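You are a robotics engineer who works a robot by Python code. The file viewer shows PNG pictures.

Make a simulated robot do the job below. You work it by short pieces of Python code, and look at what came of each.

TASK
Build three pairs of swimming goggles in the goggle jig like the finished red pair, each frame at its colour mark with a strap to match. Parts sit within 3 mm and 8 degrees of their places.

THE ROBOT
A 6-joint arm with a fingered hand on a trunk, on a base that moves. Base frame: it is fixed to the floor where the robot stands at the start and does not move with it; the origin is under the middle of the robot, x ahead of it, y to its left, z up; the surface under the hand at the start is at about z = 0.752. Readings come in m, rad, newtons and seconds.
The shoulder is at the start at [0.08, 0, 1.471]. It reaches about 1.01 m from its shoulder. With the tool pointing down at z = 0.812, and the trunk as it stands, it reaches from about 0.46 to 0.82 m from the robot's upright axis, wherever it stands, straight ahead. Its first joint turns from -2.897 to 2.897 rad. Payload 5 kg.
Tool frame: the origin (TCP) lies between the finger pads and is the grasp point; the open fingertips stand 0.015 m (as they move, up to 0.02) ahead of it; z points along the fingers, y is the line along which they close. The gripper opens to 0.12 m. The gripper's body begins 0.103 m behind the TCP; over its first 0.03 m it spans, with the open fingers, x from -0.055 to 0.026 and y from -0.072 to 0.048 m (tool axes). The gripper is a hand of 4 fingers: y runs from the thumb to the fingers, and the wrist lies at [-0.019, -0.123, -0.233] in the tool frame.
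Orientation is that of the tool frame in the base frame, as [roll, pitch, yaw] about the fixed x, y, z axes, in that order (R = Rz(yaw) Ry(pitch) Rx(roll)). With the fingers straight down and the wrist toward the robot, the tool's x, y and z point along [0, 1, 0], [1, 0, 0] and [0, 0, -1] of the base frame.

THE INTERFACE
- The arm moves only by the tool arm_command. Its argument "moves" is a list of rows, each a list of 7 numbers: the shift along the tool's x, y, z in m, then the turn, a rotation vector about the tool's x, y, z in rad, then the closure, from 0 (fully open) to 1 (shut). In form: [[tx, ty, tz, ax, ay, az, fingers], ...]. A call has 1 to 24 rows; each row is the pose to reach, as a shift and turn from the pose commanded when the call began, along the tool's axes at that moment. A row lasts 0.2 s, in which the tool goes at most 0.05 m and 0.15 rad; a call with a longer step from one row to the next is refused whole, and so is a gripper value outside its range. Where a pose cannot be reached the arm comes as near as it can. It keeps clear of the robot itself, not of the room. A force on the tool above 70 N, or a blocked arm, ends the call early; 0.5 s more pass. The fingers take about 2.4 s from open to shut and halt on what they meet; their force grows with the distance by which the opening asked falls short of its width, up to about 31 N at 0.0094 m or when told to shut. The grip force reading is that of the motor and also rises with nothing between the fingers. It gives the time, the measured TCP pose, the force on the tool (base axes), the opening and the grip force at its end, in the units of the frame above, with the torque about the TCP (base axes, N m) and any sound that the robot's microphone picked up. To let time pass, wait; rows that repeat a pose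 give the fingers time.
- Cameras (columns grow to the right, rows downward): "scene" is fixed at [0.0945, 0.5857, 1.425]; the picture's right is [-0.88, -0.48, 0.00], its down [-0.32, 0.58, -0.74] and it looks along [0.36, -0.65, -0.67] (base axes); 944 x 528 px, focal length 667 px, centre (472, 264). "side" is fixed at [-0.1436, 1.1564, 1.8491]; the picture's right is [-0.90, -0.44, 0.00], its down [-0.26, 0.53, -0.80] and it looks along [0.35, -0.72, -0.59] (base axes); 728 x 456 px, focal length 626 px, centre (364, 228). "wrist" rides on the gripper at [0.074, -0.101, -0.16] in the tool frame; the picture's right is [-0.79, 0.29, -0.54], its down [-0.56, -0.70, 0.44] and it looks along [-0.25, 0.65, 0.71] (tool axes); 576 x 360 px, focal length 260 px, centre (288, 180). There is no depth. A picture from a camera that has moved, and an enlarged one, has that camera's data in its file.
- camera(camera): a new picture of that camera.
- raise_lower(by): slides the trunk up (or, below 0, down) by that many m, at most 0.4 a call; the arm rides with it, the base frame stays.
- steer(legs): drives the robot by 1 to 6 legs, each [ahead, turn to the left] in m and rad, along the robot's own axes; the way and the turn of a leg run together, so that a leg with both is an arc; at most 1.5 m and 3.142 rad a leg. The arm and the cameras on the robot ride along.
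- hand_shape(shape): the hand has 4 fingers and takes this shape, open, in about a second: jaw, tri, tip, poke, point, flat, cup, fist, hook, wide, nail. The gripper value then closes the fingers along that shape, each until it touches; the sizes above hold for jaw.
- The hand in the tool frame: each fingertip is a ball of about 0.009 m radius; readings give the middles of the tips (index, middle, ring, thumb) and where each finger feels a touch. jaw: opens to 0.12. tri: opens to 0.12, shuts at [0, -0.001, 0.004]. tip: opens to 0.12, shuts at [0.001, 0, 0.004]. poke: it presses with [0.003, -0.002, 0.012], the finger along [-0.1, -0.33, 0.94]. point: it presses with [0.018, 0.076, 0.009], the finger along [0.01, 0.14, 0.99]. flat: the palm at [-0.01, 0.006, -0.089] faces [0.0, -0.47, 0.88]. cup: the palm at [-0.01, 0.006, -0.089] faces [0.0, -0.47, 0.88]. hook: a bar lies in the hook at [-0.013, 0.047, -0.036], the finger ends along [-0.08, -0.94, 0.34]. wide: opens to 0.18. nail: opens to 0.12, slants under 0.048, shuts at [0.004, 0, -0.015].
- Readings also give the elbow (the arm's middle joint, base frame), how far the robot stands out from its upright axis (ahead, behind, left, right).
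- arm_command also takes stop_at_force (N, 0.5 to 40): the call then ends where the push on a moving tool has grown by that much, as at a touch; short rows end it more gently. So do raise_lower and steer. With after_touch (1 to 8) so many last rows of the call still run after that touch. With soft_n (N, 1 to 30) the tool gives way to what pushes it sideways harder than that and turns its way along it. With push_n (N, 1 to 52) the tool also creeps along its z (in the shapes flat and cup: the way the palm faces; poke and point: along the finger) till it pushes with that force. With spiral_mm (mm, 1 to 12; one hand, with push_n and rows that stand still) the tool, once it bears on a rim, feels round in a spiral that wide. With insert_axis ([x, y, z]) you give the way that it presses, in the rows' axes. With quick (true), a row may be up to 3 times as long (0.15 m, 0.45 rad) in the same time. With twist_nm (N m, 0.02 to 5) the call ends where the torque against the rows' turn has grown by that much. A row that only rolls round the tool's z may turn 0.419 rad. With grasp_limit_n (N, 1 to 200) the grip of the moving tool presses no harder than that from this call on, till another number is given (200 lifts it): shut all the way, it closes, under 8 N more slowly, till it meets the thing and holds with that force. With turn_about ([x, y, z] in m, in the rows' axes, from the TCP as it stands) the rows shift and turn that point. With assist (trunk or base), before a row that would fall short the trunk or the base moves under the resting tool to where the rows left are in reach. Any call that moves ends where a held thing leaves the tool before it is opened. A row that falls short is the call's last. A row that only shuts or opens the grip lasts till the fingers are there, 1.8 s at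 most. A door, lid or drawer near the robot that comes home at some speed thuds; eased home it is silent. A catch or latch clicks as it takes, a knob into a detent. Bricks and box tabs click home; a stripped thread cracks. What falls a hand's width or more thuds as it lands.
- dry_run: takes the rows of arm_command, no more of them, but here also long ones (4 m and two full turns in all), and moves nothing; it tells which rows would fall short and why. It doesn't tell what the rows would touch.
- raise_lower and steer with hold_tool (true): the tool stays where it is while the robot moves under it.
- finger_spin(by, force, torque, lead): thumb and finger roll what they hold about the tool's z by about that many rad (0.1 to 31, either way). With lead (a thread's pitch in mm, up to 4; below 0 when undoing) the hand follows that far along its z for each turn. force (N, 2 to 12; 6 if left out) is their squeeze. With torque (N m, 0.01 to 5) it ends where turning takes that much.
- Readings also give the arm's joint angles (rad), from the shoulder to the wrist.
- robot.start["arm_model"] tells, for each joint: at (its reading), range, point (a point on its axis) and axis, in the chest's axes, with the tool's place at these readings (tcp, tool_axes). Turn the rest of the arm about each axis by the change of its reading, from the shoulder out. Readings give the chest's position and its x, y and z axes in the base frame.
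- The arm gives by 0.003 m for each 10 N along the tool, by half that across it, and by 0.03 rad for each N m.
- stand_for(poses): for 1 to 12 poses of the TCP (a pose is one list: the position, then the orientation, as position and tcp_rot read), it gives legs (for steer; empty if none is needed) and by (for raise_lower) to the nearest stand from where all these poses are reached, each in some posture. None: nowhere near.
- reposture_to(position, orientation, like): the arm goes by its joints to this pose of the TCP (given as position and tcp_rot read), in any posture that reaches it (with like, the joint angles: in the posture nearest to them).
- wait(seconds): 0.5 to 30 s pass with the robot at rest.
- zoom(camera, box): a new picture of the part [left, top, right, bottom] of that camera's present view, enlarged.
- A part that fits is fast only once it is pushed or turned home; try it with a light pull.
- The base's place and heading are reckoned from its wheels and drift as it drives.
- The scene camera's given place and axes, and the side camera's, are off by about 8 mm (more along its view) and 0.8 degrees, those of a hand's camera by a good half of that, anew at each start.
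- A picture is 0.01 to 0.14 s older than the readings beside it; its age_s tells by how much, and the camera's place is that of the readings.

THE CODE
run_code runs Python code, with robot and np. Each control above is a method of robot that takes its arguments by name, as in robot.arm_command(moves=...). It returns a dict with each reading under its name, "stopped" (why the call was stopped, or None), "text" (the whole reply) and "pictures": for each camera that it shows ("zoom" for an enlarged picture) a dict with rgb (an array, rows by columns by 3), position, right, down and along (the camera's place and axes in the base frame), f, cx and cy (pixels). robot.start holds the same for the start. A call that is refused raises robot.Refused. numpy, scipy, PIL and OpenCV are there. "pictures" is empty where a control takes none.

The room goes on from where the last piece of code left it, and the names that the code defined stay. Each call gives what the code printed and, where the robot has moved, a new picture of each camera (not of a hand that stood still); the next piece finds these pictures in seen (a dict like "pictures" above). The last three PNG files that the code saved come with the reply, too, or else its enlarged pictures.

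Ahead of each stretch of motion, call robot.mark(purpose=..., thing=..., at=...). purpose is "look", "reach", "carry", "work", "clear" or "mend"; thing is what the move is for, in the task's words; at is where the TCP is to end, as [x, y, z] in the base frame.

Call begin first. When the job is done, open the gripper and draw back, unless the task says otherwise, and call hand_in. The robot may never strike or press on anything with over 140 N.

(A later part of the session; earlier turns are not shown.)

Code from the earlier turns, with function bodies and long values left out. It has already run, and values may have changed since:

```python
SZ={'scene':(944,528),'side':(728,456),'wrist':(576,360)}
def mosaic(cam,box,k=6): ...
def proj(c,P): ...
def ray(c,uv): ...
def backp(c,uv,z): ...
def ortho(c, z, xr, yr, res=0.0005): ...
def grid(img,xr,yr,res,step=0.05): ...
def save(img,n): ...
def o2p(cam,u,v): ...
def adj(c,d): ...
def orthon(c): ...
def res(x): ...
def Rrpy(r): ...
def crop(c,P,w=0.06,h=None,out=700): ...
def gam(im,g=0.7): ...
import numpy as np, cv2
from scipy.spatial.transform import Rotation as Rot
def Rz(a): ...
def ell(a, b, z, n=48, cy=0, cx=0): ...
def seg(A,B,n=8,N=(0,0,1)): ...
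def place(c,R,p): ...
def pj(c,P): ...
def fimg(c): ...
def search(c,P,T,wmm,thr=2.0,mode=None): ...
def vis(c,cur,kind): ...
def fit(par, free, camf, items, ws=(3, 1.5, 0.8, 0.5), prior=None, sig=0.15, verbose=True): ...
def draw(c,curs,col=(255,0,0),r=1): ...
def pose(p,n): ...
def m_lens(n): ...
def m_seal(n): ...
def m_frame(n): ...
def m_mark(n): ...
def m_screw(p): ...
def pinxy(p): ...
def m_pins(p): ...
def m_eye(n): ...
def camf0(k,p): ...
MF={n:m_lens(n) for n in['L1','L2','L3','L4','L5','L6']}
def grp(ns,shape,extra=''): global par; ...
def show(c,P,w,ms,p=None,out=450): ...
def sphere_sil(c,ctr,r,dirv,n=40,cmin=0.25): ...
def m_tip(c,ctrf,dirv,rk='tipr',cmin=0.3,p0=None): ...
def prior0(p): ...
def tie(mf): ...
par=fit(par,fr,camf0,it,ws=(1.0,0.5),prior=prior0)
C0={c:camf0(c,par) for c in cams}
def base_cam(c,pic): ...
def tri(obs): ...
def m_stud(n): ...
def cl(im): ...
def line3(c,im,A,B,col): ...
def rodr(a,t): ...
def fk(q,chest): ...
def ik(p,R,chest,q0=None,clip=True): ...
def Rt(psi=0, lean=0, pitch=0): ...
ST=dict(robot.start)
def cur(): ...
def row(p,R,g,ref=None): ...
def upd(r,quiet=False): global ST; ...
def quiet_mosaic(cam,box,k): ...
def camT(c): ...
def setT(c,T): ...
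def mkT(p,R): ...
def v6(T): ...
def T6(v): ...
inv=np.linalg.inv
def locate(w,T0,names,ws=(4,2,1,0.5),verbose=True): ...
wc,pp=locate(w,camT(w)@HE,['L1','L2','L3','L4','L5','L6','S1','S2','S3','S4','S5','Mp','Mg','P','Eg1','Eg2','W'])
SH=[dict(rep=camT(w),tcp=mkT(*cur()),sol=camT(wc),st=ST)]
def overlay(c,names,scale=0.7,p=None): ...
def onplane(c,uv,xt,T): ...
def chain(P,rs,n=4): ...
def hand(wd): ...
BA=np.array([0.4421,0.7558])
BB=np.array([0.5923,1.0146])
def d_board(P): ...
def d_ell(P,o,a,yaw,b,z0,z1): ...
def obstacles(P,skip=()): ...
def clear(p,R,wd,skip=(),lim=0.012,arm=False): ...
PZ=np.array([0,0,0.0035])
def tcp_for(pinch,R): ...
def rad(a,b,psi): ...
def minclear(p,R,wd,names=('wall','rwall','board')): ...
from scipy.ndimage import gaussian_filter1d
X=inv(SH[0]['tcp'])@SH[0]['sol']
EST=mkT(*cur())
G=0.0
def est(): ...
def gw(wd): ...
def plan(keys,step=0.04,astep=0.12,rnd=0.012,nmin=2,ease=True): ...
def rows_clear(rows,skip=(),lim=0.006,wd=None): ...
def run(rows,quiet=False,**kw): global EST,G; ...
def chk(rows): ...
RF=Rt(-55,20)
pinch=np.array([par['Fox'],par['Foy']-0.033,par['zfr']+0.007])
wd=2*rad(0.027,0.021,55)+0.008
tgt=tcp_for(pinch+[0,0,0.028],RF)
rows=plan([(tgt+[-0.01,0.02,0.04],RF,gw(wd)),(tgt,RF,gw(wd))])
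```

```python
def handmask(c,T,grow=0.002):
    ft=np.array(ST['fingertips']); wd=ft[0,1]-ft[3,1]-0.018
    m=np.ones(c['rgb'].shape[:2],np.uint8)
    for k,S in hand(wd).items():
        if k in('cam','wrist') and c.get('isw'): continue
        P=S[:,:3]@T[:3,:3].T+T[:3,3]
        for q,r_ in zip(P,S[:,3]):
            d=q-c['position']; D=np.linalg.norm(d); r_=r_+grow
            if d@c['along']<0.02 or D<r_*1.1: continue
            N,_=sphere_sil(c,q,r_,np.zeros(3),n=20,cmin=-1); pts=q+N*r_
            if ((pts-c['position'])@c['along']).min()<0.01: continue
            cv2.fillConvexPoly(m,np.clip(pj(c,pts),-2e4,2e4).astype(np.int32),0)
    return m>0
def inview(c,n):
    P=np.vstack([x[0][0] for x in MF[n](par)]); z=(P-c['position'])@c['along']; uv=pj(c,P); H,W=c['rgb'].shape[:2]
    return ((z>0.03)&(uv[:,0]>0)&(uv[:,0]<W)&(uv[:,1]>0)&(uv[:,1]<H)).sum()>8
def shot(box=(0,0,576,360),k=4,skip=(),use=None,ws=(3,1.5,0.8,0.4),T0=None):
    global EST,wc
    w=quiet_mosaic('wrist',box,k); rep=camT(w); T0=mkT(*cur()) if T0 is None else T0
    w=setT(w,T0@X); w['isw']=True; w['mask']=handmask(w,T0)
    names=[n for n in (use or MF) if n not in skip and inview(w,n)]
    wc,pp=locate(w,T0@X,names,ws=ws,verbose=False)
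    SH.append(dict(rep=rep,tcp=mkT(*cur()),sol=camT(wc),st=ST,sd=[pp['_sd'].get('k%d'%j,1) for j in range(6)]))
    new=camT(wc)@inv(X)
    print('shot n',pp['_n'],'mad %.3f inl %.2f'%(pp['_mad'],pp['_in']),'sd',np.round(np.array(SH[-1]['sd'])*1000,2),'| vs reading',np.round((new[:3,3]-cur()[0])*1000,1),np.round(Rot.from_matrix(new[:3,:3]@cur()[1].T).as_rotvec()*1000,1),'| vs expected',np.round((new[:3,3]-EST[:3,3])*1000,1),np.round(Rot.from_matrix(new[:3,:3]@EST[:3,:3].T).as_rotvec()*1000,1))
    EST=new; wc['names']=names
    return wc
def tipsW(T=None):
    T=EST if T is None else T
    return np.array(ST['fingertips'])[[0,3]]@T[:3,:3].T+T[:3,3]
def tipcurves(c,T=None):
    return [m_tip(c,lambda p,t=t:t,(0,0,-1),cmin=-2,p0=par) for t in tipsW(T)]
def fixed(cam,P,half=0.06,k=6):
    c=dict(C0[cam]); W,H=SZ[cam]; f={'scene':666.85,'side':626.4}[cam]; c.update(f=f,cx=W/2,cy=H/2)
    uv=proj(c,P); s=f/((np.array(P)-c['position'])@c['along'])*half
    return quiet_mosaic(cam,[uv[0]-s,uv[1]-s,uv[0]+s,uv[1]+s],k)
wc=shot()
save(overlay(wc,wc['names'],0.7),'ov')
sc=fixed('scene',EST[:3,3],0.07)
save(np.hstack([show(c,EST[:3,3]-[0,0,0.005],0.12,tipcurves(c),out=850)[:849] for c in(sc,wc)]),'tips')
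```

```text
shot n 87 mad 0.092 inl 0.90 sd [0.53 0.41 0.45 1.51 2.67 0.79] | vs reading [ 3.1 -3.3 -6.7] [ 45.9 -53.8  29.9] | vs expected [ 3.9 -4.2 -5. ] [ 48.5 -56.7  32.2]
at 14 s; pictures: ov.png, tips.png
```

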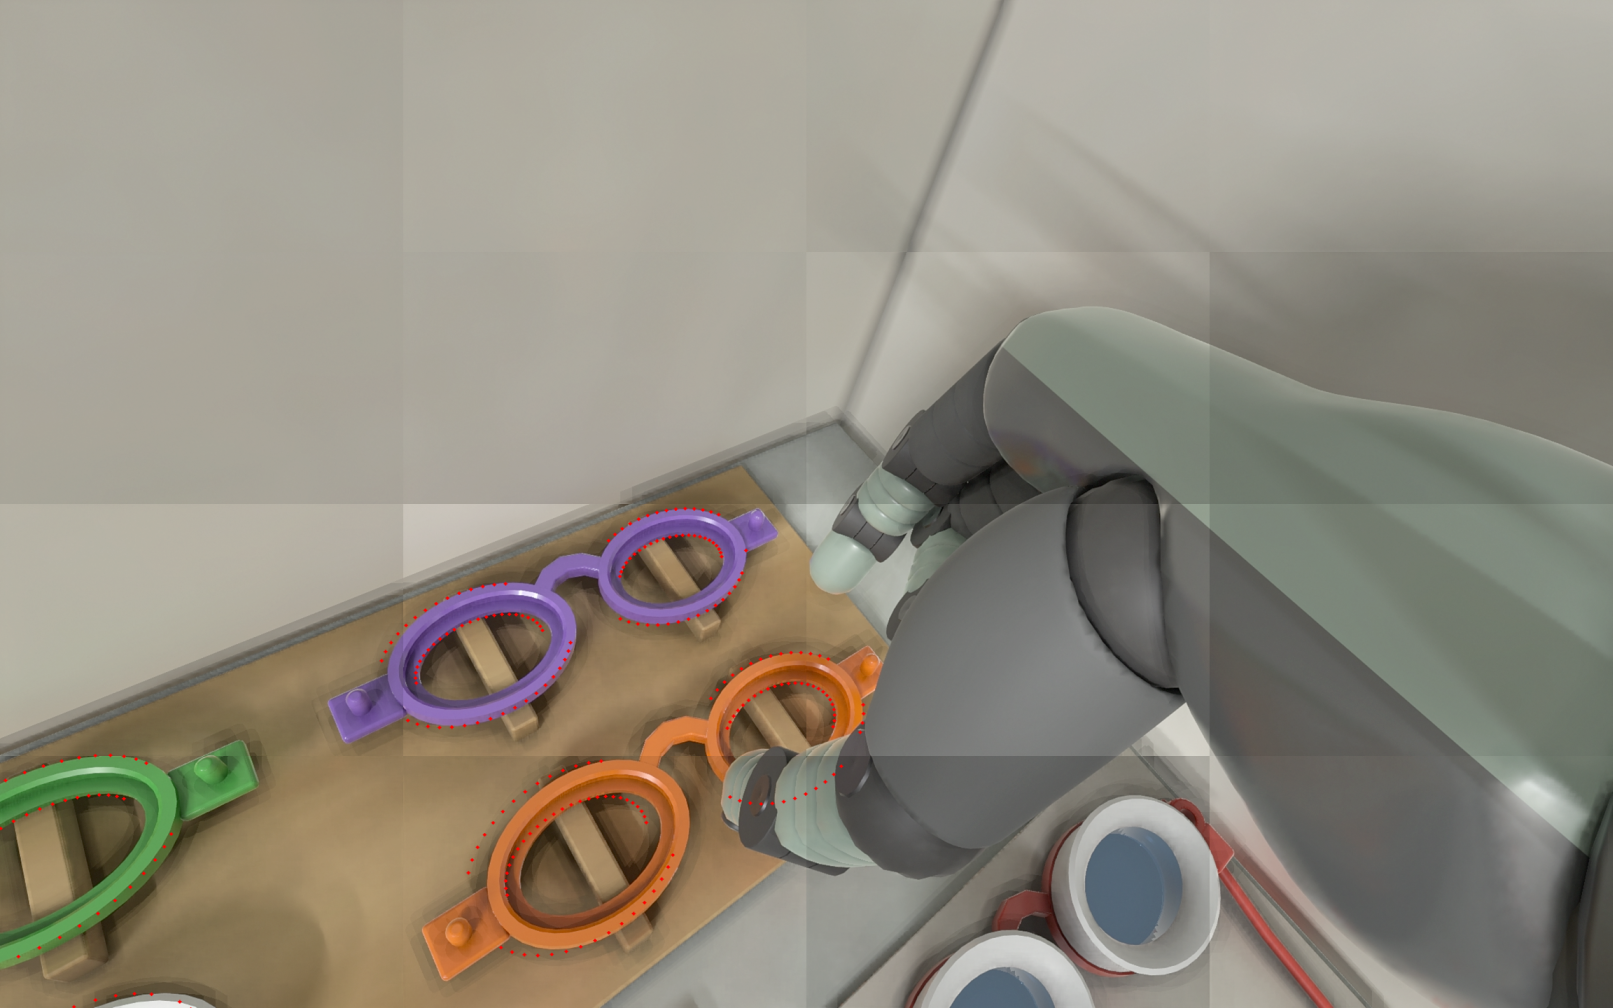

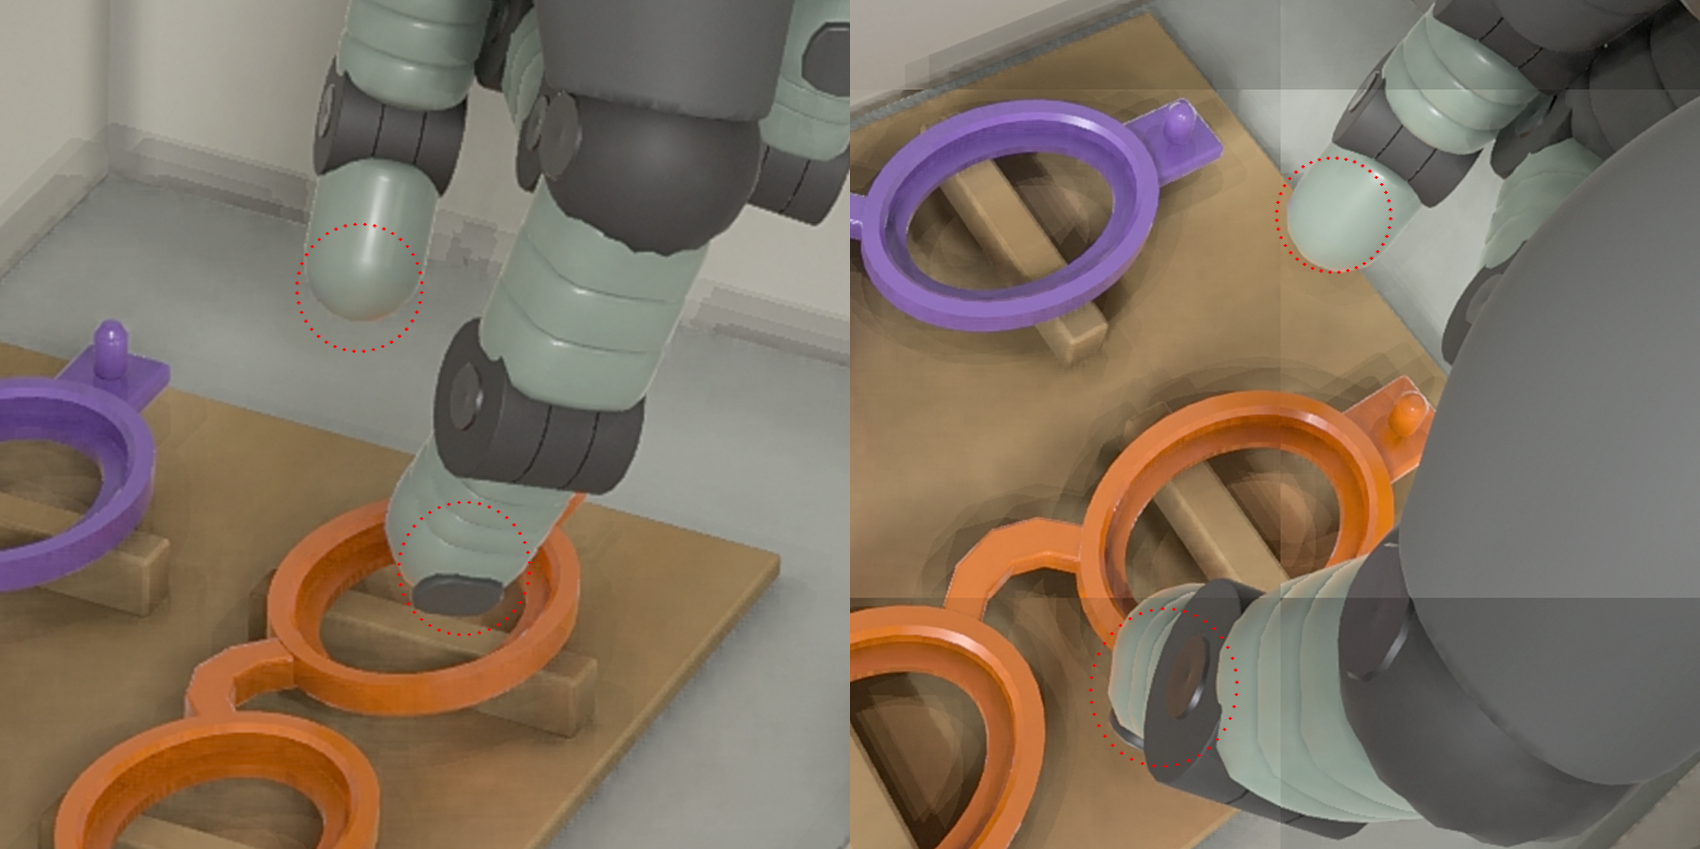

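```python
def gradimg(c,sig):
    key='_g%.1f'%sig
    if key not in c:
        im=fimg(c); ch=im/(im.sum(-1,keepdims=True)+20)*400
        a=np.dstack([ch,im.mean(-1)*0.5]); 
        gx=cv2.Sobel(a,cv2.CV_32F,1,0,ksize=3)/8; gy=cv2.Sobel(a,cv2.CV_32F,0,1,ksize=3)/8
        J=np.dstack([(gx*gx).sum(-1),(gx*gy).sum(-1),(gy*gy).sum(-1)]); m=np.sqrt(J[...,0]+J[...,2])+1e-6
        J=J/(m*m)[...,None]*np.minimum(m,8)[...,None]
        c[key]=cv2.GaussianBlur(J.astype(np.float32),(0,0),sig)
    return c[key]
def escore(c,curs,shifts,sig=2.0):
    P=[];T=[]
    for cur_,kind,mode in curs:
        m=vis(c,cur_,kind); P.append(cur_[0][m]); T.append(cur_[1][m])
    P=np.vstack(P);T=np.vstack(T); uv=pj(c,P); H,W=c['rgb'].shape[:2]
    k=(uv[:,0]>0)&(uv[:,0]<W)&(uv[:,1]>0)&(uv[:,1]<H)
    if 'mask' in c: k&=c['mask'][np.clip(uv[:,1].astype(int),0,H-1),np.clip(uv[:,0].astype(int),0,W-1)]
    P=P[k];T=T[k];uv=uv[k]
    if len(P)==0: return np.zeros(len(shifts))
    t=pj(c,P+T*1e-4)-uv; t/=np.linalg.norm(t,axis=1)[:,None]; nx,ny=t[:,1],-t[:,0]
    J=gradimg(c,sig); q=(pj(c,P[None]+shifts[:,None,:])-0.5).astype(np.float32)
    v=cv2.remap(J,q[...,0],q[...,1],cv2.INTER_LINEAR)
    return (v[...,0]*(nx*nx-0.3)+2*v[...,1]*nx*ny+v[...,2]*(ny*ny-0.3)).sum(1)
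def gridsh(r,rz,d=0.0007):
    g=np.arange(-int(r/d),int(r/d)+1)*d; gz=np.arange(-int(rz/d/1.5),int(rz/d/1.5)+1)*d*1.5
    return np.stack(np.meshgrid(g,g,gz),-1).reshape(-1,3)
def relocate(w,T0,names,rng=0.008,rz=0.005,verbose=False):
    b=setT(w,T0); fimg(b); S=gridsh(rng,rz); sc_=escore(b,sum([MF[n](par) for n in names],[]),S); d=S[sc_.argmax()]
    T1=T0.copy(); T1[:3,3]-=d
    c,pp=locate(b,T1,names,ws=(1.2,0.8,0.5,0.4),verbose=verbose); return c,pp,d
T0=mkT(*cur())
w=setT(wc,T0@X); w['mask']=handmask(w,T0)
wc,pp,d=relocate(w,T0@X,['Fo','Fp','Fg','S6'],verbose=True); print(d)
SH[-1]['sol']=camT(wc); SH[-1]['sd']=[pp['_sd']['k%d'%j] for j in range(6)]
EST=camT(wc)@inv(X); print(np.round((EST[:3,3]-cur()[0])*1000,1),np.round(Rot.from_matrix(EST[:3,:3]@cur()[1].T).as_rotvec()*1000,1))
save(overlay(wc,['Fo','Fp','Fg','S6'],0.7),'ov')
save(np.hstack([show(c,EST[:3,3]-[0,0,0.005],0.12,tipcurves(c),out=850)[:849] for c in(sc,wc)]),'tips')
cor=tri([(wc,np.array([845,410])/0.7),(base_cam('scene',seen['scene']),(493,116))]); print('corner',cor)
cor=tri([(wc,np.array([1003,2])/0.7),(base_cam('scene',seen['scene']),(494,10))]); print('corner',cor)
```

```text
n 151 mad mm 0.081 inl 0.92
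cam corr [-0.0008 -0.     -0.0019  0.0002 -0.0067  0.0012] sd [0.00036 0.00029 0.00023 0.0011  0.00169 0.00057]
[-0.0028  -0.0021  -0.00105]
[ 3.3  2.2 -0.5] [ 0.2 -6.7  1.2]
corner (array([ 0.641 , -0.4978,  0.7612]), [array([1.5, 2.4]), array([-0.4, -0.2])])
corner (array([ 0.7095, -0.6094,  0.913 ]), [array([ 50.9, -32.3]), array([-5.2,  6.4])])
at 14 s; pictures: ov.png, tips.png
```

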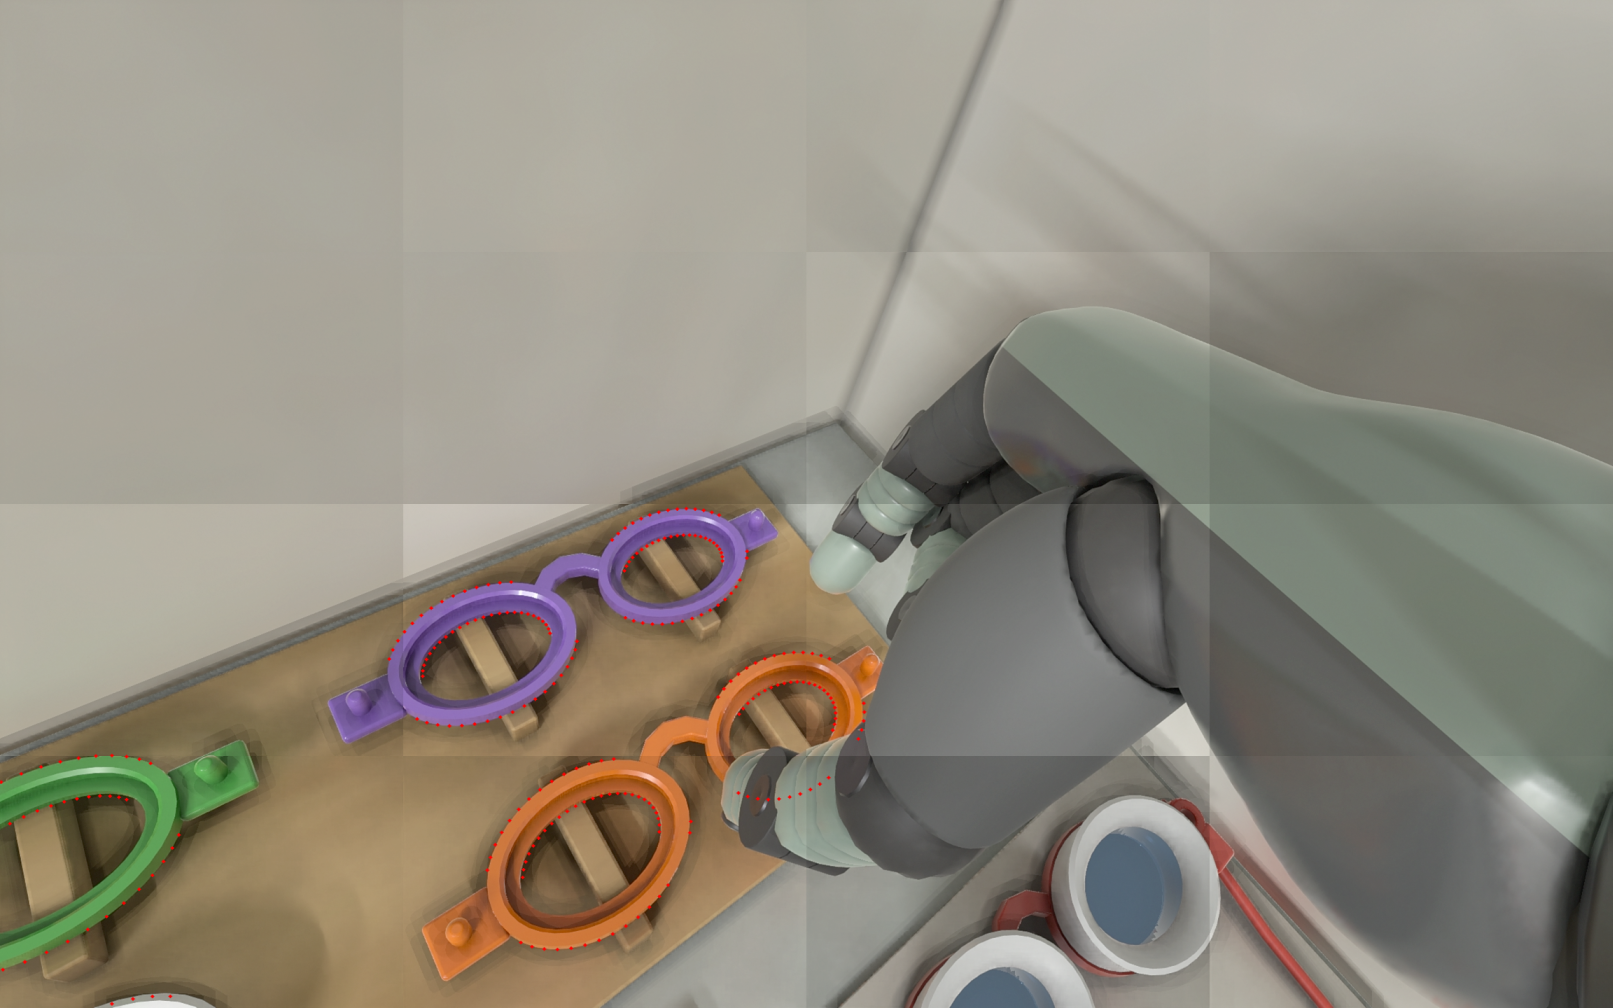

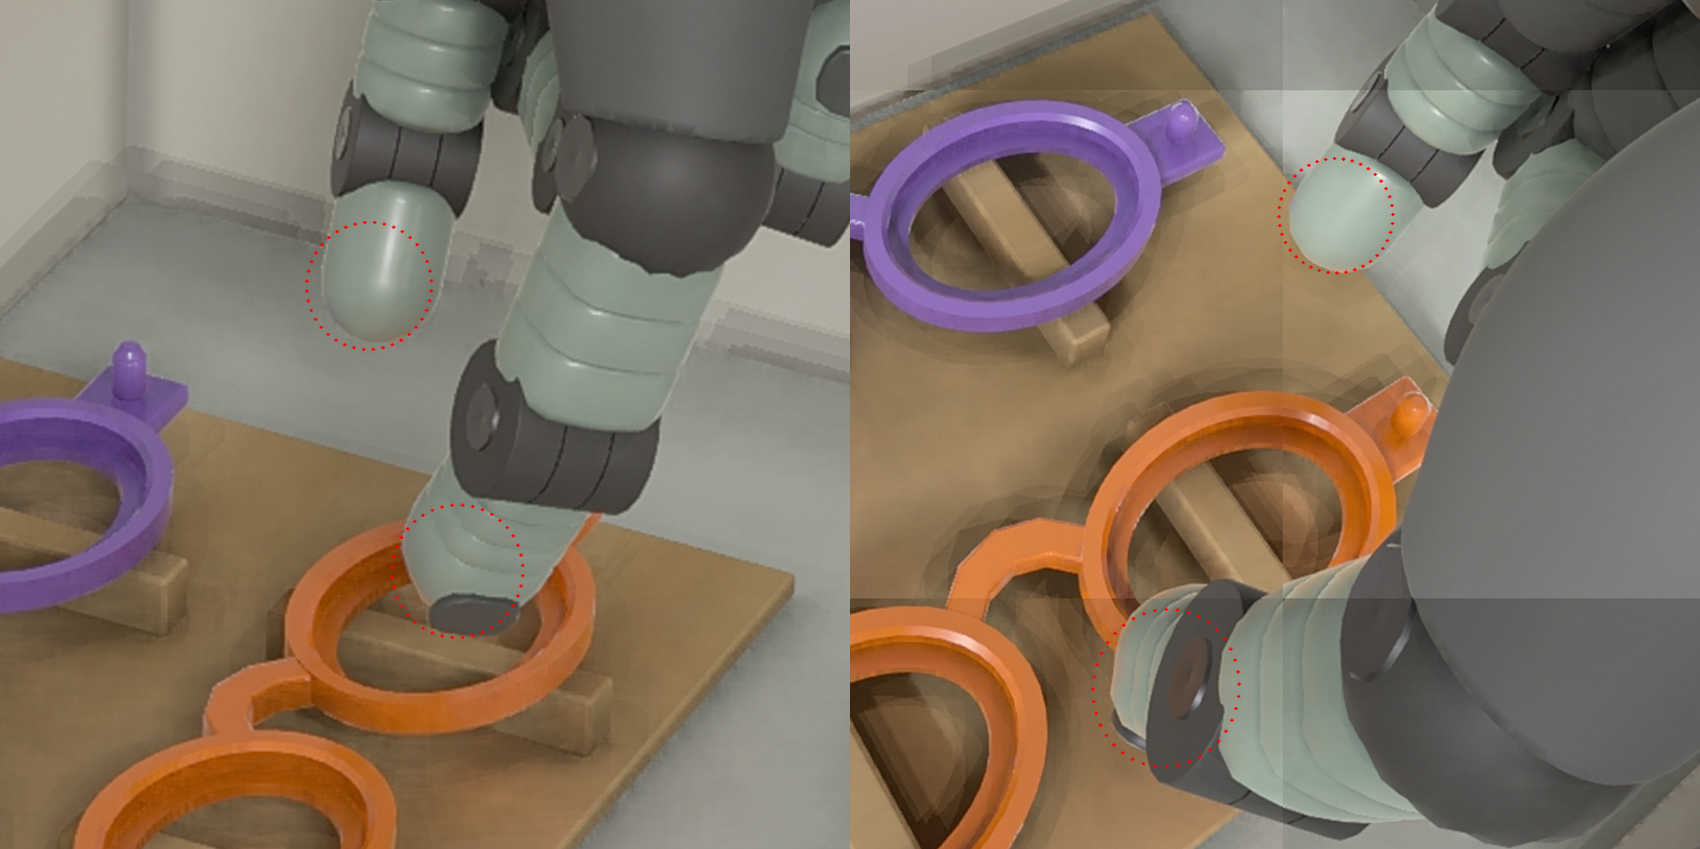

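```python
hc=[crop(c,EST[:3,3]-[0,0,0.005],0.12,out=850) for c in(sc,wc)]
Ti=inv(EST)
for n,a,b in(('tIP',(482,418),(343,677)),('tMCP',(575,168),(530,620)),('iDIP',(342,135),(515,100)),('itip',(379,286),(490,219))):
    Xp,e=tri([(hc[0],a),(hc[1],b)]); print(n,np.round(Ti[:3,:3]@Xp+Ti[:3,3],4),e)
sd_=fixed('side',EST[:3,3],0.05)
ft=np.array(ST['fingertips'])
p=dict(par); p.update(dx=-0.0012,dy=0.,dz=0.,tipr=0.008)
ctr=lambda p:EST[:3,:3]@(ft[0]+[p['dx'],p['dy'],p['dz']])+EST[:3,3]
dv=EST[:3,:3]@np.array([0,-0.3,0.95])
CC={'w':{k:v for k,v in wc.items() if k!='mask'},'s':sc,'d':sd_}
for c in CC.values(): fimg(c)
it=[(k,m_tip(c,ctr,dv,cmin=0.05,p0=p)) for k,c in CC.items()]
p=fit(p,['dx','dy','dz','tipr'],lambda k,p:CC[k],it,ws=(1.2,0.7,0.5))
print([round(p[k]*1000,2) for k in('dx','dy','dz','tipr')],p['_sd'])
save(np.hstack([show(CC[k],ctr(p),0.05,[m],p=p,out=500)[:499] for k,m in it]),'tips')
```

```text
tIP [ 0.0097 -0.0473 -0.0221] [array([-0.6, -0. ]), array([0.6, 0.4])]
tMCP [ 0.0139 -0.051  -0.0622] [array([ 0.6, -0.1]), array([-0.9, -0.4])]
iDIP [ 0.0105  0.0444 -0.0137] [array([2.5, 0.7]), array([-1.8, -1.7])]
itip [-0.0007  0.0372  0.004 ] [array([-1.9, -0.4]), array([1.4, 1.1])]
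n 53 mad mm 0.084 inl 0.92
[np.float64(-0.87), np.float64(-0.43), np.float64(-1.11), np.float64(8.51)] {'dx': np.float64(6.233394504693589e-05), 'dy': np.float64(0.0001364978400426386), 'dz': np.float64(0.00011778011178940385), 'tipr': np.float64(6.583800365241748e-05)}
at 14 s; pictures: tips.png
```

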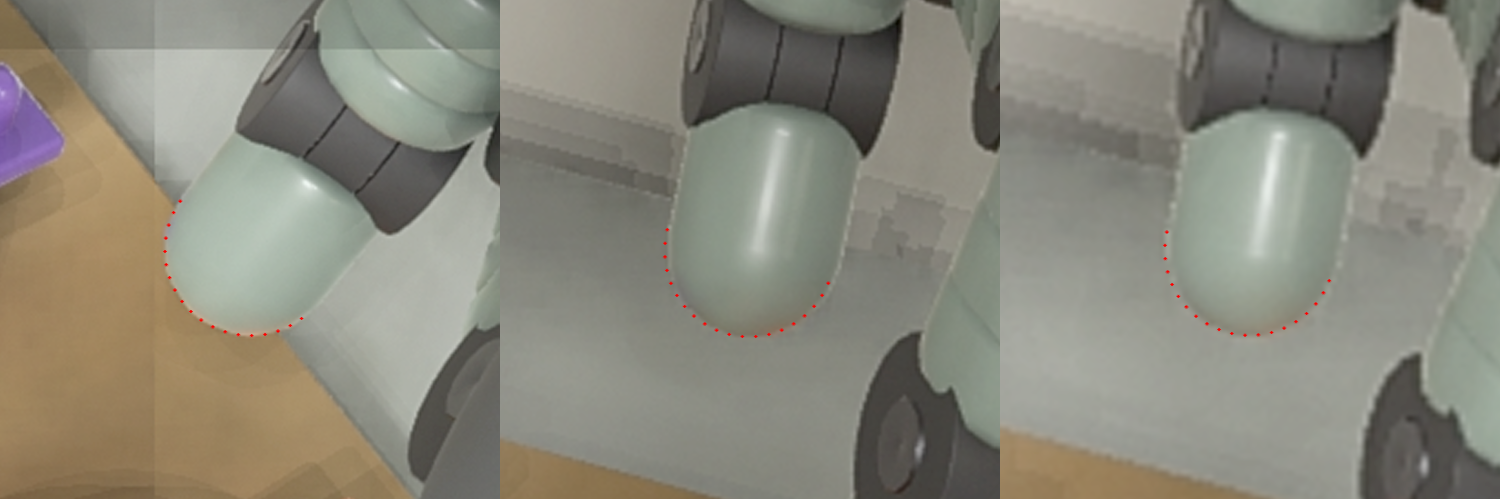

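```python
dT=mkT([p['dx'],p['dy'],p['dz']],np.eye(3)); X=inv(dT)@X; EST=EST@dT
PZ=np.array([0.0002,0,0.0048])
def hand(wd):
    yt=wd/2+0.0085; yb=wd/2+0.0097; u=(0.069-yt)/0.031
    S={}
    S['idx']=chain([(0,yt,0.0047),(0.001,yt-0.002+0.0085*min(u,1.5),-0.0137),(0.006,0.057-0.007*u,-0.045+0.003*u),(0.011,0.036,-0.086)],[0.0085,0.0115,0.012,0.013])+[[0,yt+0.002,0.004,0.008]]
    S['thb']=chain([(0,-yb,0.005),(0,-yb+0.007-0.015*min(u,1.3),-0.022),(0.003,-0.050,-0.061),(0.003,-0.035,-0.11)],[0.0097,0.0125,0.013,0.02])
    S['mid']=chain([(-0.013,0.036,-0.09),(-0.017,0.042,-0.036),(-0.012,0.006,-0.041),(-0.011,-0.004,-0.055)],[0.013,0.0115,0.0108,0.009])
    S['rng']=chain([(-0.038,0.032,-0.09),(-0.039,0.037,-0.041),(-0.034,0.001,-0.048),(-0.033,-0.009,-0.062)],[0.013,0.0115,0.0108,0.009])
    S['palm']=sum([chain([(x,0.03,-0.1),(x*0.8-0.004,-0.07,-0.17)],[0.018,0.025],5) for x in(0.011,-0.016,-0.042)],[])
    S['cam']=[[0.078,-0.113,-0.172,0.026],[0.05,-0.11,-0.19,0.025]]
    S['wrist']=chain([(-0.019,-0.08,-0.177),(-0.019,-0.123,-0.233)],[0.04,0.045])
    return {k:np.array(v) for k,v in S.items()}
RF=Rt(-50,25)
R_,o_=pose(par,'Fo'); pinch=o_+R_@[0,-0.033,0.007]
tgt=tcp_for(pinch,RF)
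rows=plan([(tgt+[0,0,0.012],RF,G),(tgt,RF,G)],step=0.012,astep=0.06,rnd=0.004); print(len(rows)); rows_clear(rows,wd=0.059)
robot.mark(purpose='reach',thing='orange frame',at=list(tgt))
r=run(rows)
def shot(box=(0,0,576,360),k=4,skip=(),use=None,T0=None,rng=0.005,rz=0.004):
    global EST,wc
    w=quiet_mosaic('wrist',box,k); rep=camT(w); T0=EST.copy() if T0 is None else T0
    w=setT(w,T0@X); w['isw']=True; w['mask']=handmask(w,T0)
    names=[n for n in (use or MF) if n not in skip and inview(w,n)]
    wc,pp,d=relocate(w,T0@X,names,rng,rz)
    SH.append(dict(rep=rep,tcp=mkT(*cur()),sol=camT(wc),st=ST,sd=[pp['_sd'].get('k%d'%j,1) for j in range(6)]))
    new=camT(wc)@inv(X)
    print('shot n',pp['_n'],'mad %.3f inl %.2f'%(pp['_mad'],pp['_in']),'sd',np.round(np.array(SH[-1]['sd'])*1000,1),'| vs reading',np.round((new[:3,3]-cur()[0])*1000,1),np.round(Rot.from_matrix(new[:3,:3]@cur()[1].T).as_rotvec()*1000,1),'| vs expected',np.round((new[:3,3]-EST[:3,3])*1000,1),np.round(Rot.from_matrix(new[:3,:3]@EST[:3,:3].T).as_rotvec()*1000,1))
    EST=new; wc['names']=names
    return wc
def pinchW(): return EST[:3,:3]@PZ+EST[:3,3]
wc=shot(box=(0,90,432,360)); print('pinch err mm',np.round((pinchW()-pinch)*1000,2))
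sc=fixed('scene',pinch,0.07)
save(np.hstack([show(c,pinch,0.12,tipcurves(c)+[MF['Fo']],out=850)[:849] for c in(sc,wc)]),'tips')
```

```text
5
  row 4 / 5 Fo/thb:5.4
  row 5 / 5 Fo/thb:5.1
t 15.3 p [0.5317, -0.3848, 0.7745] rot [-3.137, -0.427, 0.692] F [-0.9, 1.0, 0.8] T [0.02, 0.02, 0.02] w 0.0575 ff 0.1 stop None
    fingertips: [[0.0, 0.0384, 0.005], [-0.0117, -0.0048, -0.0559], [-0.0328, -0.0081, -0.066], [0.0006, -0.0384, 0.0042]]
    joints allow a turn about the tool's z of: [1.571, -1.047]
shot n 177 mad 0.072 inl 0.96 sd [0.2 0.3 0.1 1.  1.  0.6] | vs reading [0.2 1.9 3.3] [ 3.8 -0.5 -0.4] | vs expected [-0.2  0.1  0.6] [ 1.   9.4 -4.6]
pinch err mm [-0.26  0.05  0.57]
at 15 s; pictures: scene, wrist, side, tips.png
```

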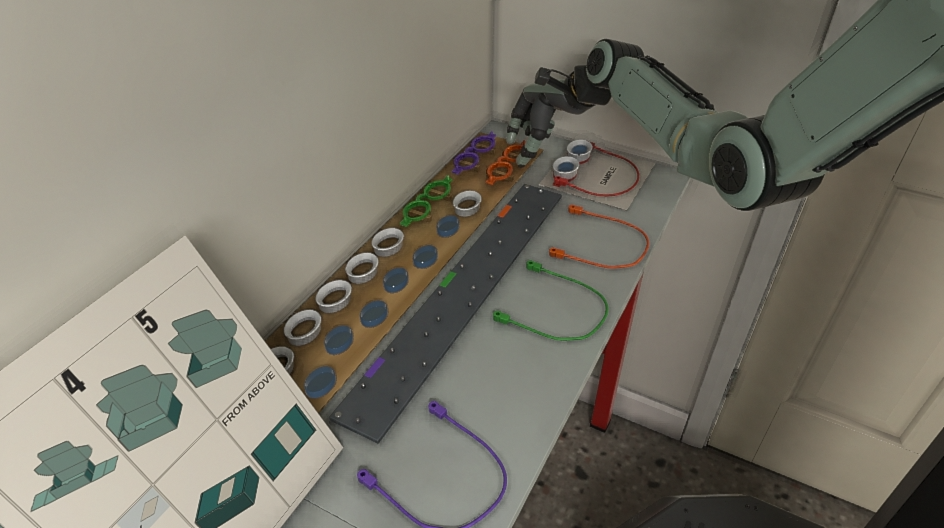

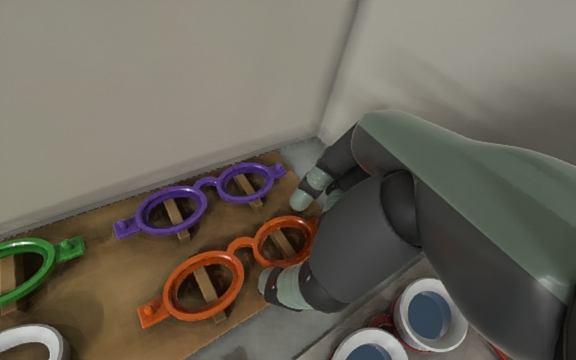

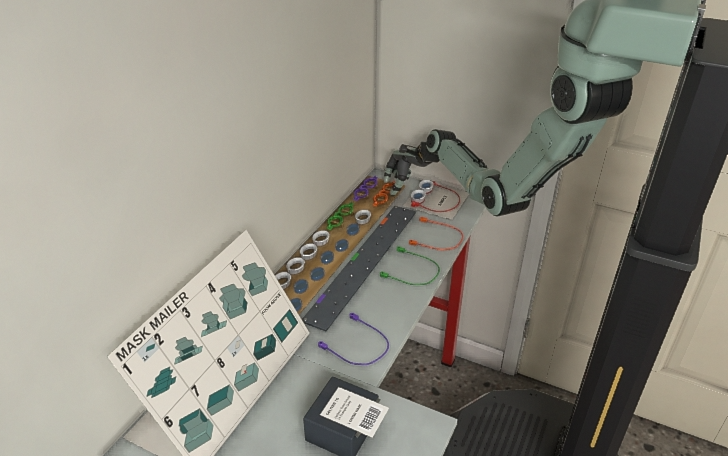

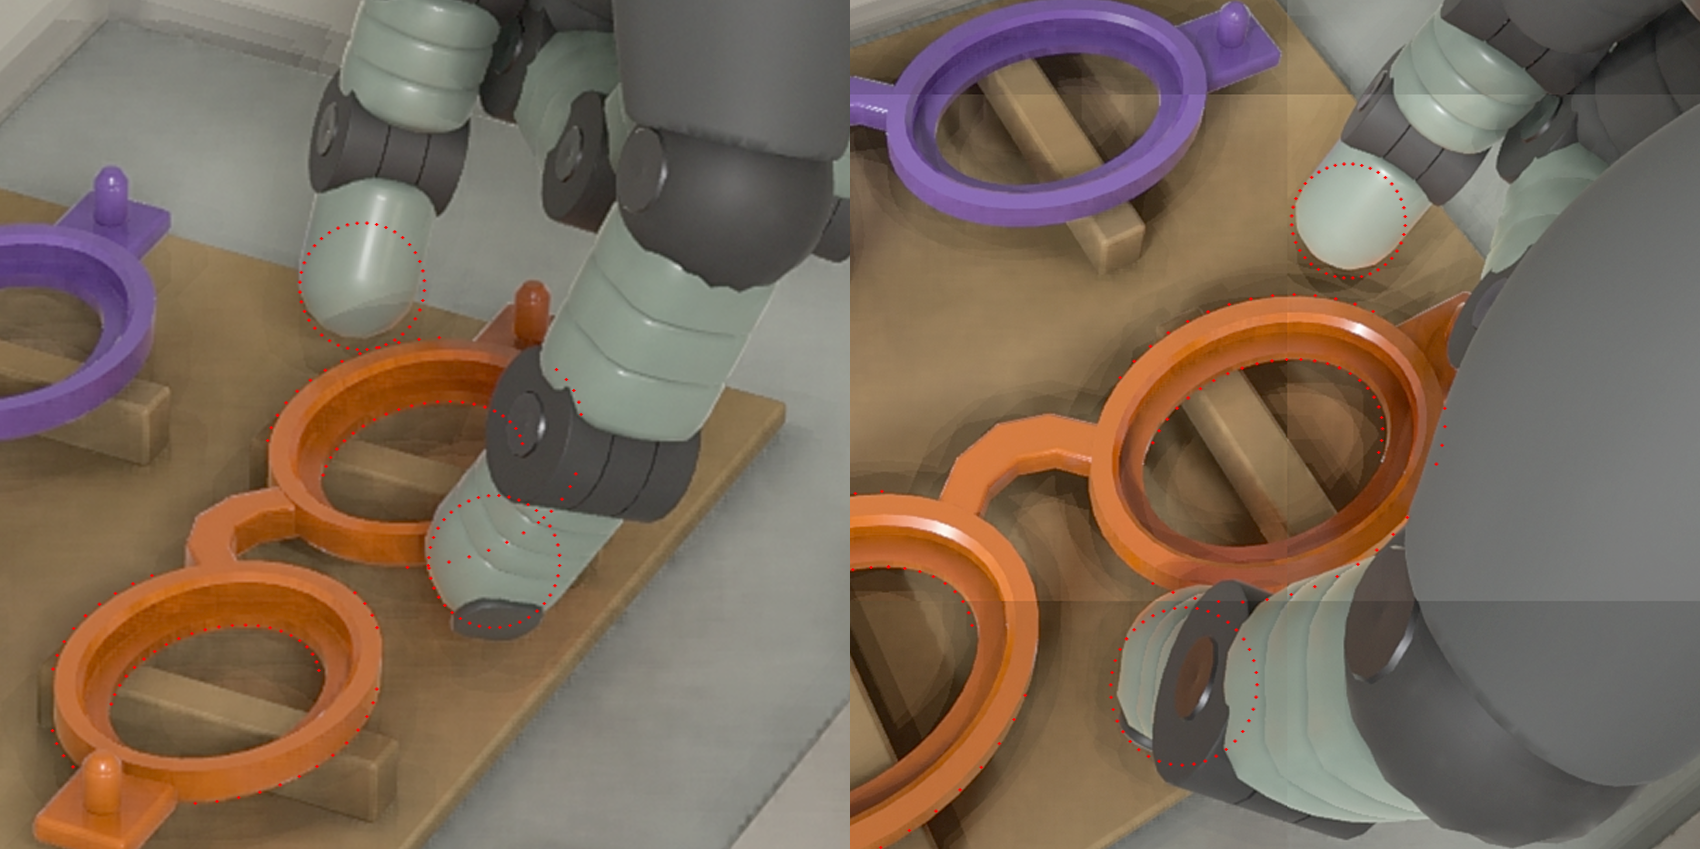

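```python
def rel(dw,g,dR=None):
    p0,R0=est(); return row(p0+np.array(dw,float),R0 if dR is None else dR@R0,g,(p0,R0))
r=run([rel([0.0002,0,-0.0015],gw(0.054)),rel([0.0002,0,-0.0015],1.0)],grasp_limit_n=12)
def objfit(n,views,dof='xyza',ws=(1.5,0.8,0.5),rng=0.004,rz=0.003,store=True,tilt=False,tsig=0.1,verbose=True):
    p=dict(par); p.setdefault(n+'rx',0.); p.setdefault(n+'ry',0.)
    if rng>0:
        S=gridsh(rng,rz if 'z' in dof else 0); tot=0
        for c in views: fimg(c); tot=tot+escore(c,MF[n](p),S)
        d=S[np.argmax(tot)]
        for k,v in zip('xyz',d): p[n+k]+=v
    fr=[n+k for k in dof]+([n+'rx',n+'ry'] if tilt else []); p0_=dict(p)
    pr=lambda q:[(q[k]-p0_[k])/(0.003 if k[len(n):] in('x','y','z') else (0.1 if k[len(n):]=='a' else tsig)) for k in fr]
    p=fit(p,fr,lambda k,p:views[k],[(i,MF[n]) for i in range(len(views))],ws=ws,prior=pr,verbose=False)
    if verbose: print(n,'n',p['_n'],'mad %.3f inl %.2f'%(p['_mad'],p['_in']),' '.join('%s=%.4f(%+.1f,sd%.1f)'%(k[len(n):],p[k],(p[k]-par.get(k,0))*1000,p['_sd'].get(k,0)*1000) for k in fr))
    if store:
        for k in fr: par[k]=float(p[k])
    return p
def fixv(cam,P,half=0.06):
    c=fixed(cam,P,half); c['mask']=handmask(c,EST); return c
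wc=shot(box=(0,90,432,360),skip=('Fo',))
sc=fixv('scene',[par['Fox'],par['Foy'],0.77],0.08)
objfit('Fo',[wc,sc],tilt=True)
save(np.hstack([show(c,pinch+[0,0.02,0],0.15,tipcurves(c)+[MF['Fo']],out=850)[:849] for c in(sc,wc)]),'tips')
```

```text
t 16.9 p [0.5304, -0.3837, 0.7743] rot [-3.137, -0.427, 0.69] F [-0.4, 0.0, -0.1] T [-0.01, 0.03, -0.02] w 0.0418 ff 12.2 stop None
    fingertips: [[0.0013, 0.0297, 0.0043], [-0.0113, -0.0055, -0.0628], [-0.0326, -0.0076, -0.0724], [0.0006, -0.0307, 0.0031]]
    touch: [[-0.0015, 0.0232, 0.0049], -, -, [0.001, -0.0234, 0.0056]]
    joints allow a turn about the tool's z of: [1.396, -0.873]
shot n 114 mad 0.045 inl 0.98 sd [0.4 0.5 0.3 1.7 1.9 1.2] | vs reading [1.5 0.2 2.7] [8.8 1.4 4.8] | vs expected [-0.2 -0.7  0.7] [5.  1.9 3.3]
Fo n 121 mad 0.102 inl 0.88 x=0.5368(+3.0,sd0.0) y=-0.3501(-1.6,sd0.0) z=0.7656(-0.3,sd0.1) a=-0.0070(-8.4,sd1.0) rx=0.0025(+2.5,sd1.4) ry=-0.0161(-16.1,sd4.9)
at 17 s; pictures: scene, wrist, side, tips.png
```

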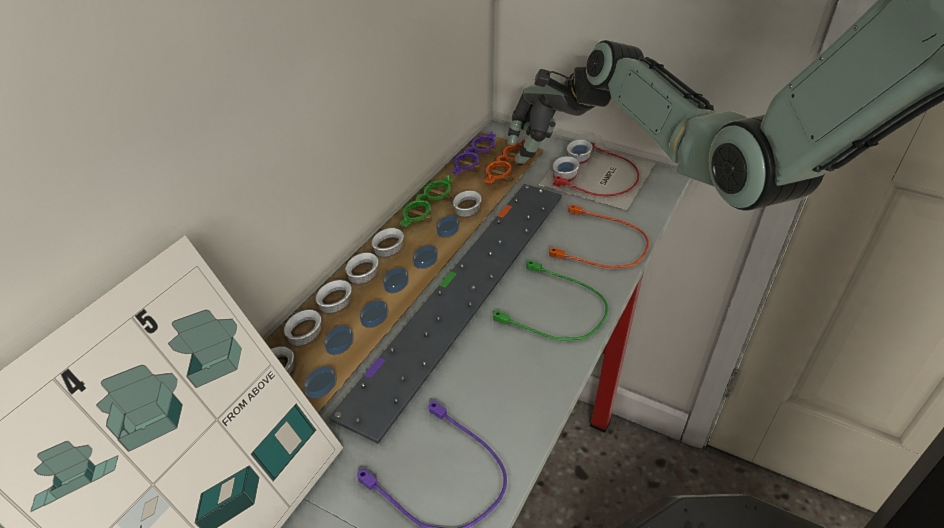

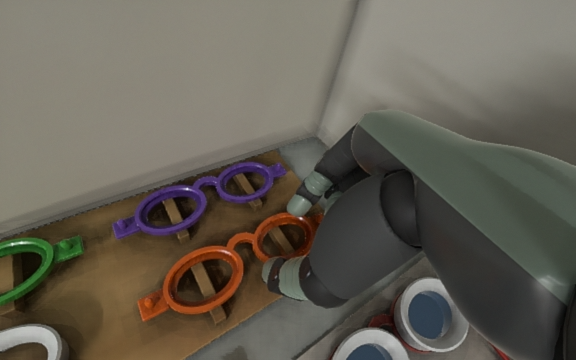

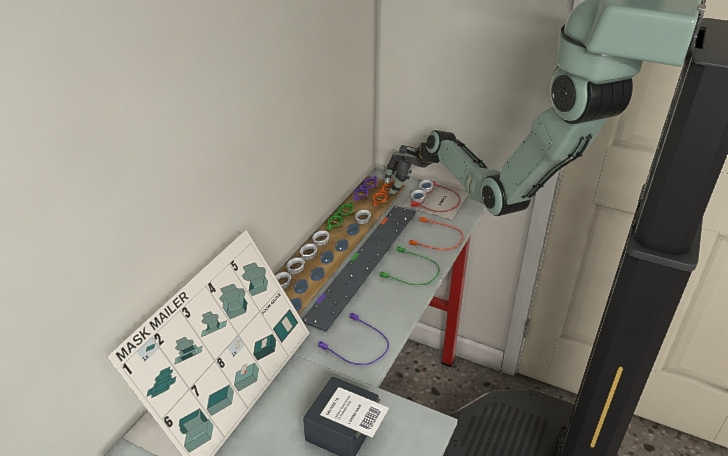

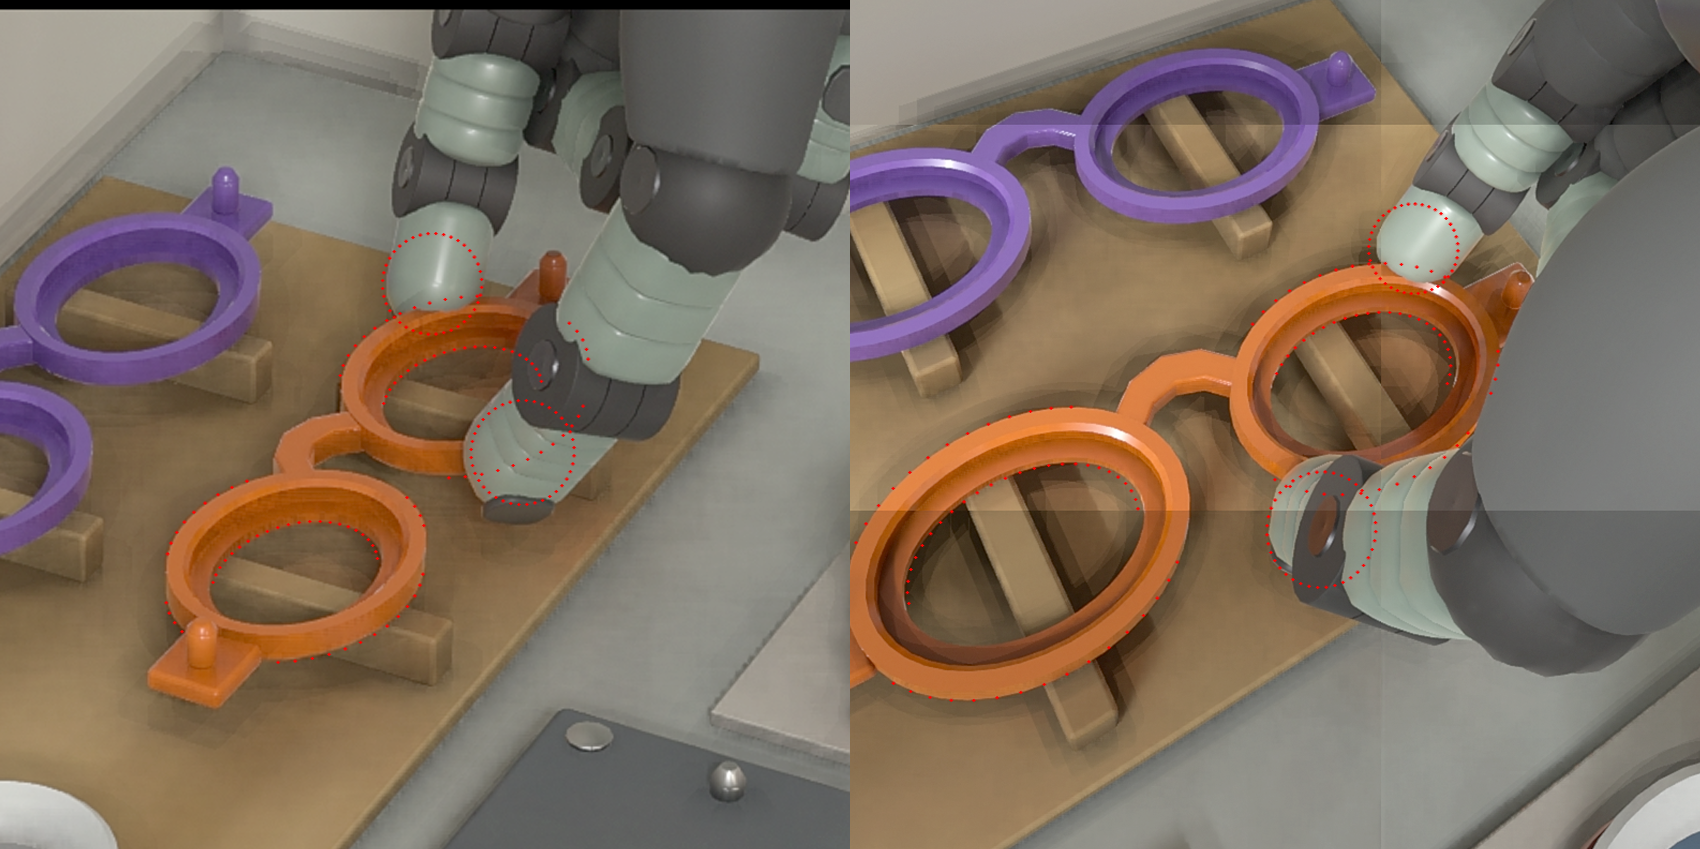

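```python
def objT(n,p=None): R_,o_=pose(p or par,n); return mkT(o_,R_)
def setobj(n,T):
    R_=T[:3,:3]; z=R_[:,2]; ax=np.cross([0,0,1],z); s_=np.linalg.norm(ax); rv=ax/(s_+1e-12)*np.arctan2(s_,z[2])
    Q=Rot.from_rotvec(-rv).as_matrix()@R_
    par[n+'rx'],par[n+'ry'],par[n+'a']=float(rv[0]),float(rv[1]),float(np.arctan2(Q[1,0],Q[0,0]))
    par[n+'x'],par[n+'y'],par[n+'z']=[float(v) for v in T[:3,3]]
def station(k):
    Rj=Rz(par['Ja']); return mkT(np.array([par['Jx'],par['Jy'],par['Jz']])+Rj@[0,{'p':1,'g':0,'o':-1}[k]*par['Jd'],0],Rj)
def up(T,h): T=T.copy(); T[2,3]+=h; return T
par['Forx']=par['Fory']=0.; par['Foz']=par['zfr']
H=inv(EST)@objT('Fo'); print('ring centre in tool',np.round(H@[0,-0.033,0.006,1],4))
def key(T,g): return (T[:3,3],T[:3,:3],g)
Tt=up(station('o'),0.012)@inv(H)
a=up(EST,0.03); b=Tt.copy(); b[2,3]=a[2,3]
rows=plan([key(a,1),key(b,1),key(Tt,1)],step=0.03,rnd=0.008); print(len(rows)); rows_clear(rows,skip=('Fo',),wd=0.047)
if chk(rows):
    robot.mark(purpose='carry',thing='orange frame',at=list((station('o')@inv(H))[:3,3]))
    r=run(rows); setobj('Fo',EST@H)
    wc=shot(box=(0,0,432,360),skip=('Fo',)); setobj('Fo',EST@H)
    sc=fixv('scene',objT('Fo')[:3,3],0.09)
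    objfit('Fo',[wc,sc],tilt=True)
    print('to go mm',np.round((station('o')[:3,3]-objT('Fo')[:3,3])*1000,1))
    save(np.hstack([show(c,objT('Fo')[:3,3],0.17,[MF['Fo'],MF['P']],out=850)[:849] for c in(sc,wc)]),'tips')
```

```text
ring centre in tool [0.0014 0.0027 0.0062 1.    ]
9
t 18.3 p [0.5032, -0.3441, 0.805] rot [3.138, -0.426, 0.698] F [-0.2, 0.2, -0.3] T [0.04, -0.01, 0.01] w 0.0136 ff 0.0 stop stopped in row 5: the held thing left the tool; the commanded pose is now the measured one
    fingertips: [[0.0022, 0.0175, 0.0049], [-0.0105, -0.0054, -0.0563], [-0.0331, -0.008, -0.0665], [-0.0004, -0.0177, 0.0047]]
    joints allow a turn about the tool's z of: [2.094, -1.571]
    stopped in row 5: the held thing left the tool; the commanded pose is now the measured one
shot n 198 mad 0.058 inl 0.97 sd [0.2 0.2 0.2 0.6 0.9 0.4] | vs reading [-1.2  3.5  3.3] [ 2.6 -2.5  0.3] | vs expected [-2.6  3.4  0.7] [-12.5  -7.9   0. ]
Fo n 18 mad 0.029 inl 1.00 x=0.5100(+3.0,sd0.1) y=-0.3058(+1.5,sd0.1) z=0.7956(-1.3,sd0.2) a=-0.0069(+0.1,sd2.5) rx=-0.0491(-36.6,sd4.9) ry=0.0388(+46.7,sd9.4)
to go mm [-61.8  82.  -36.2]
at 19 s; pictures: scene, wrist, side, tips.png
```

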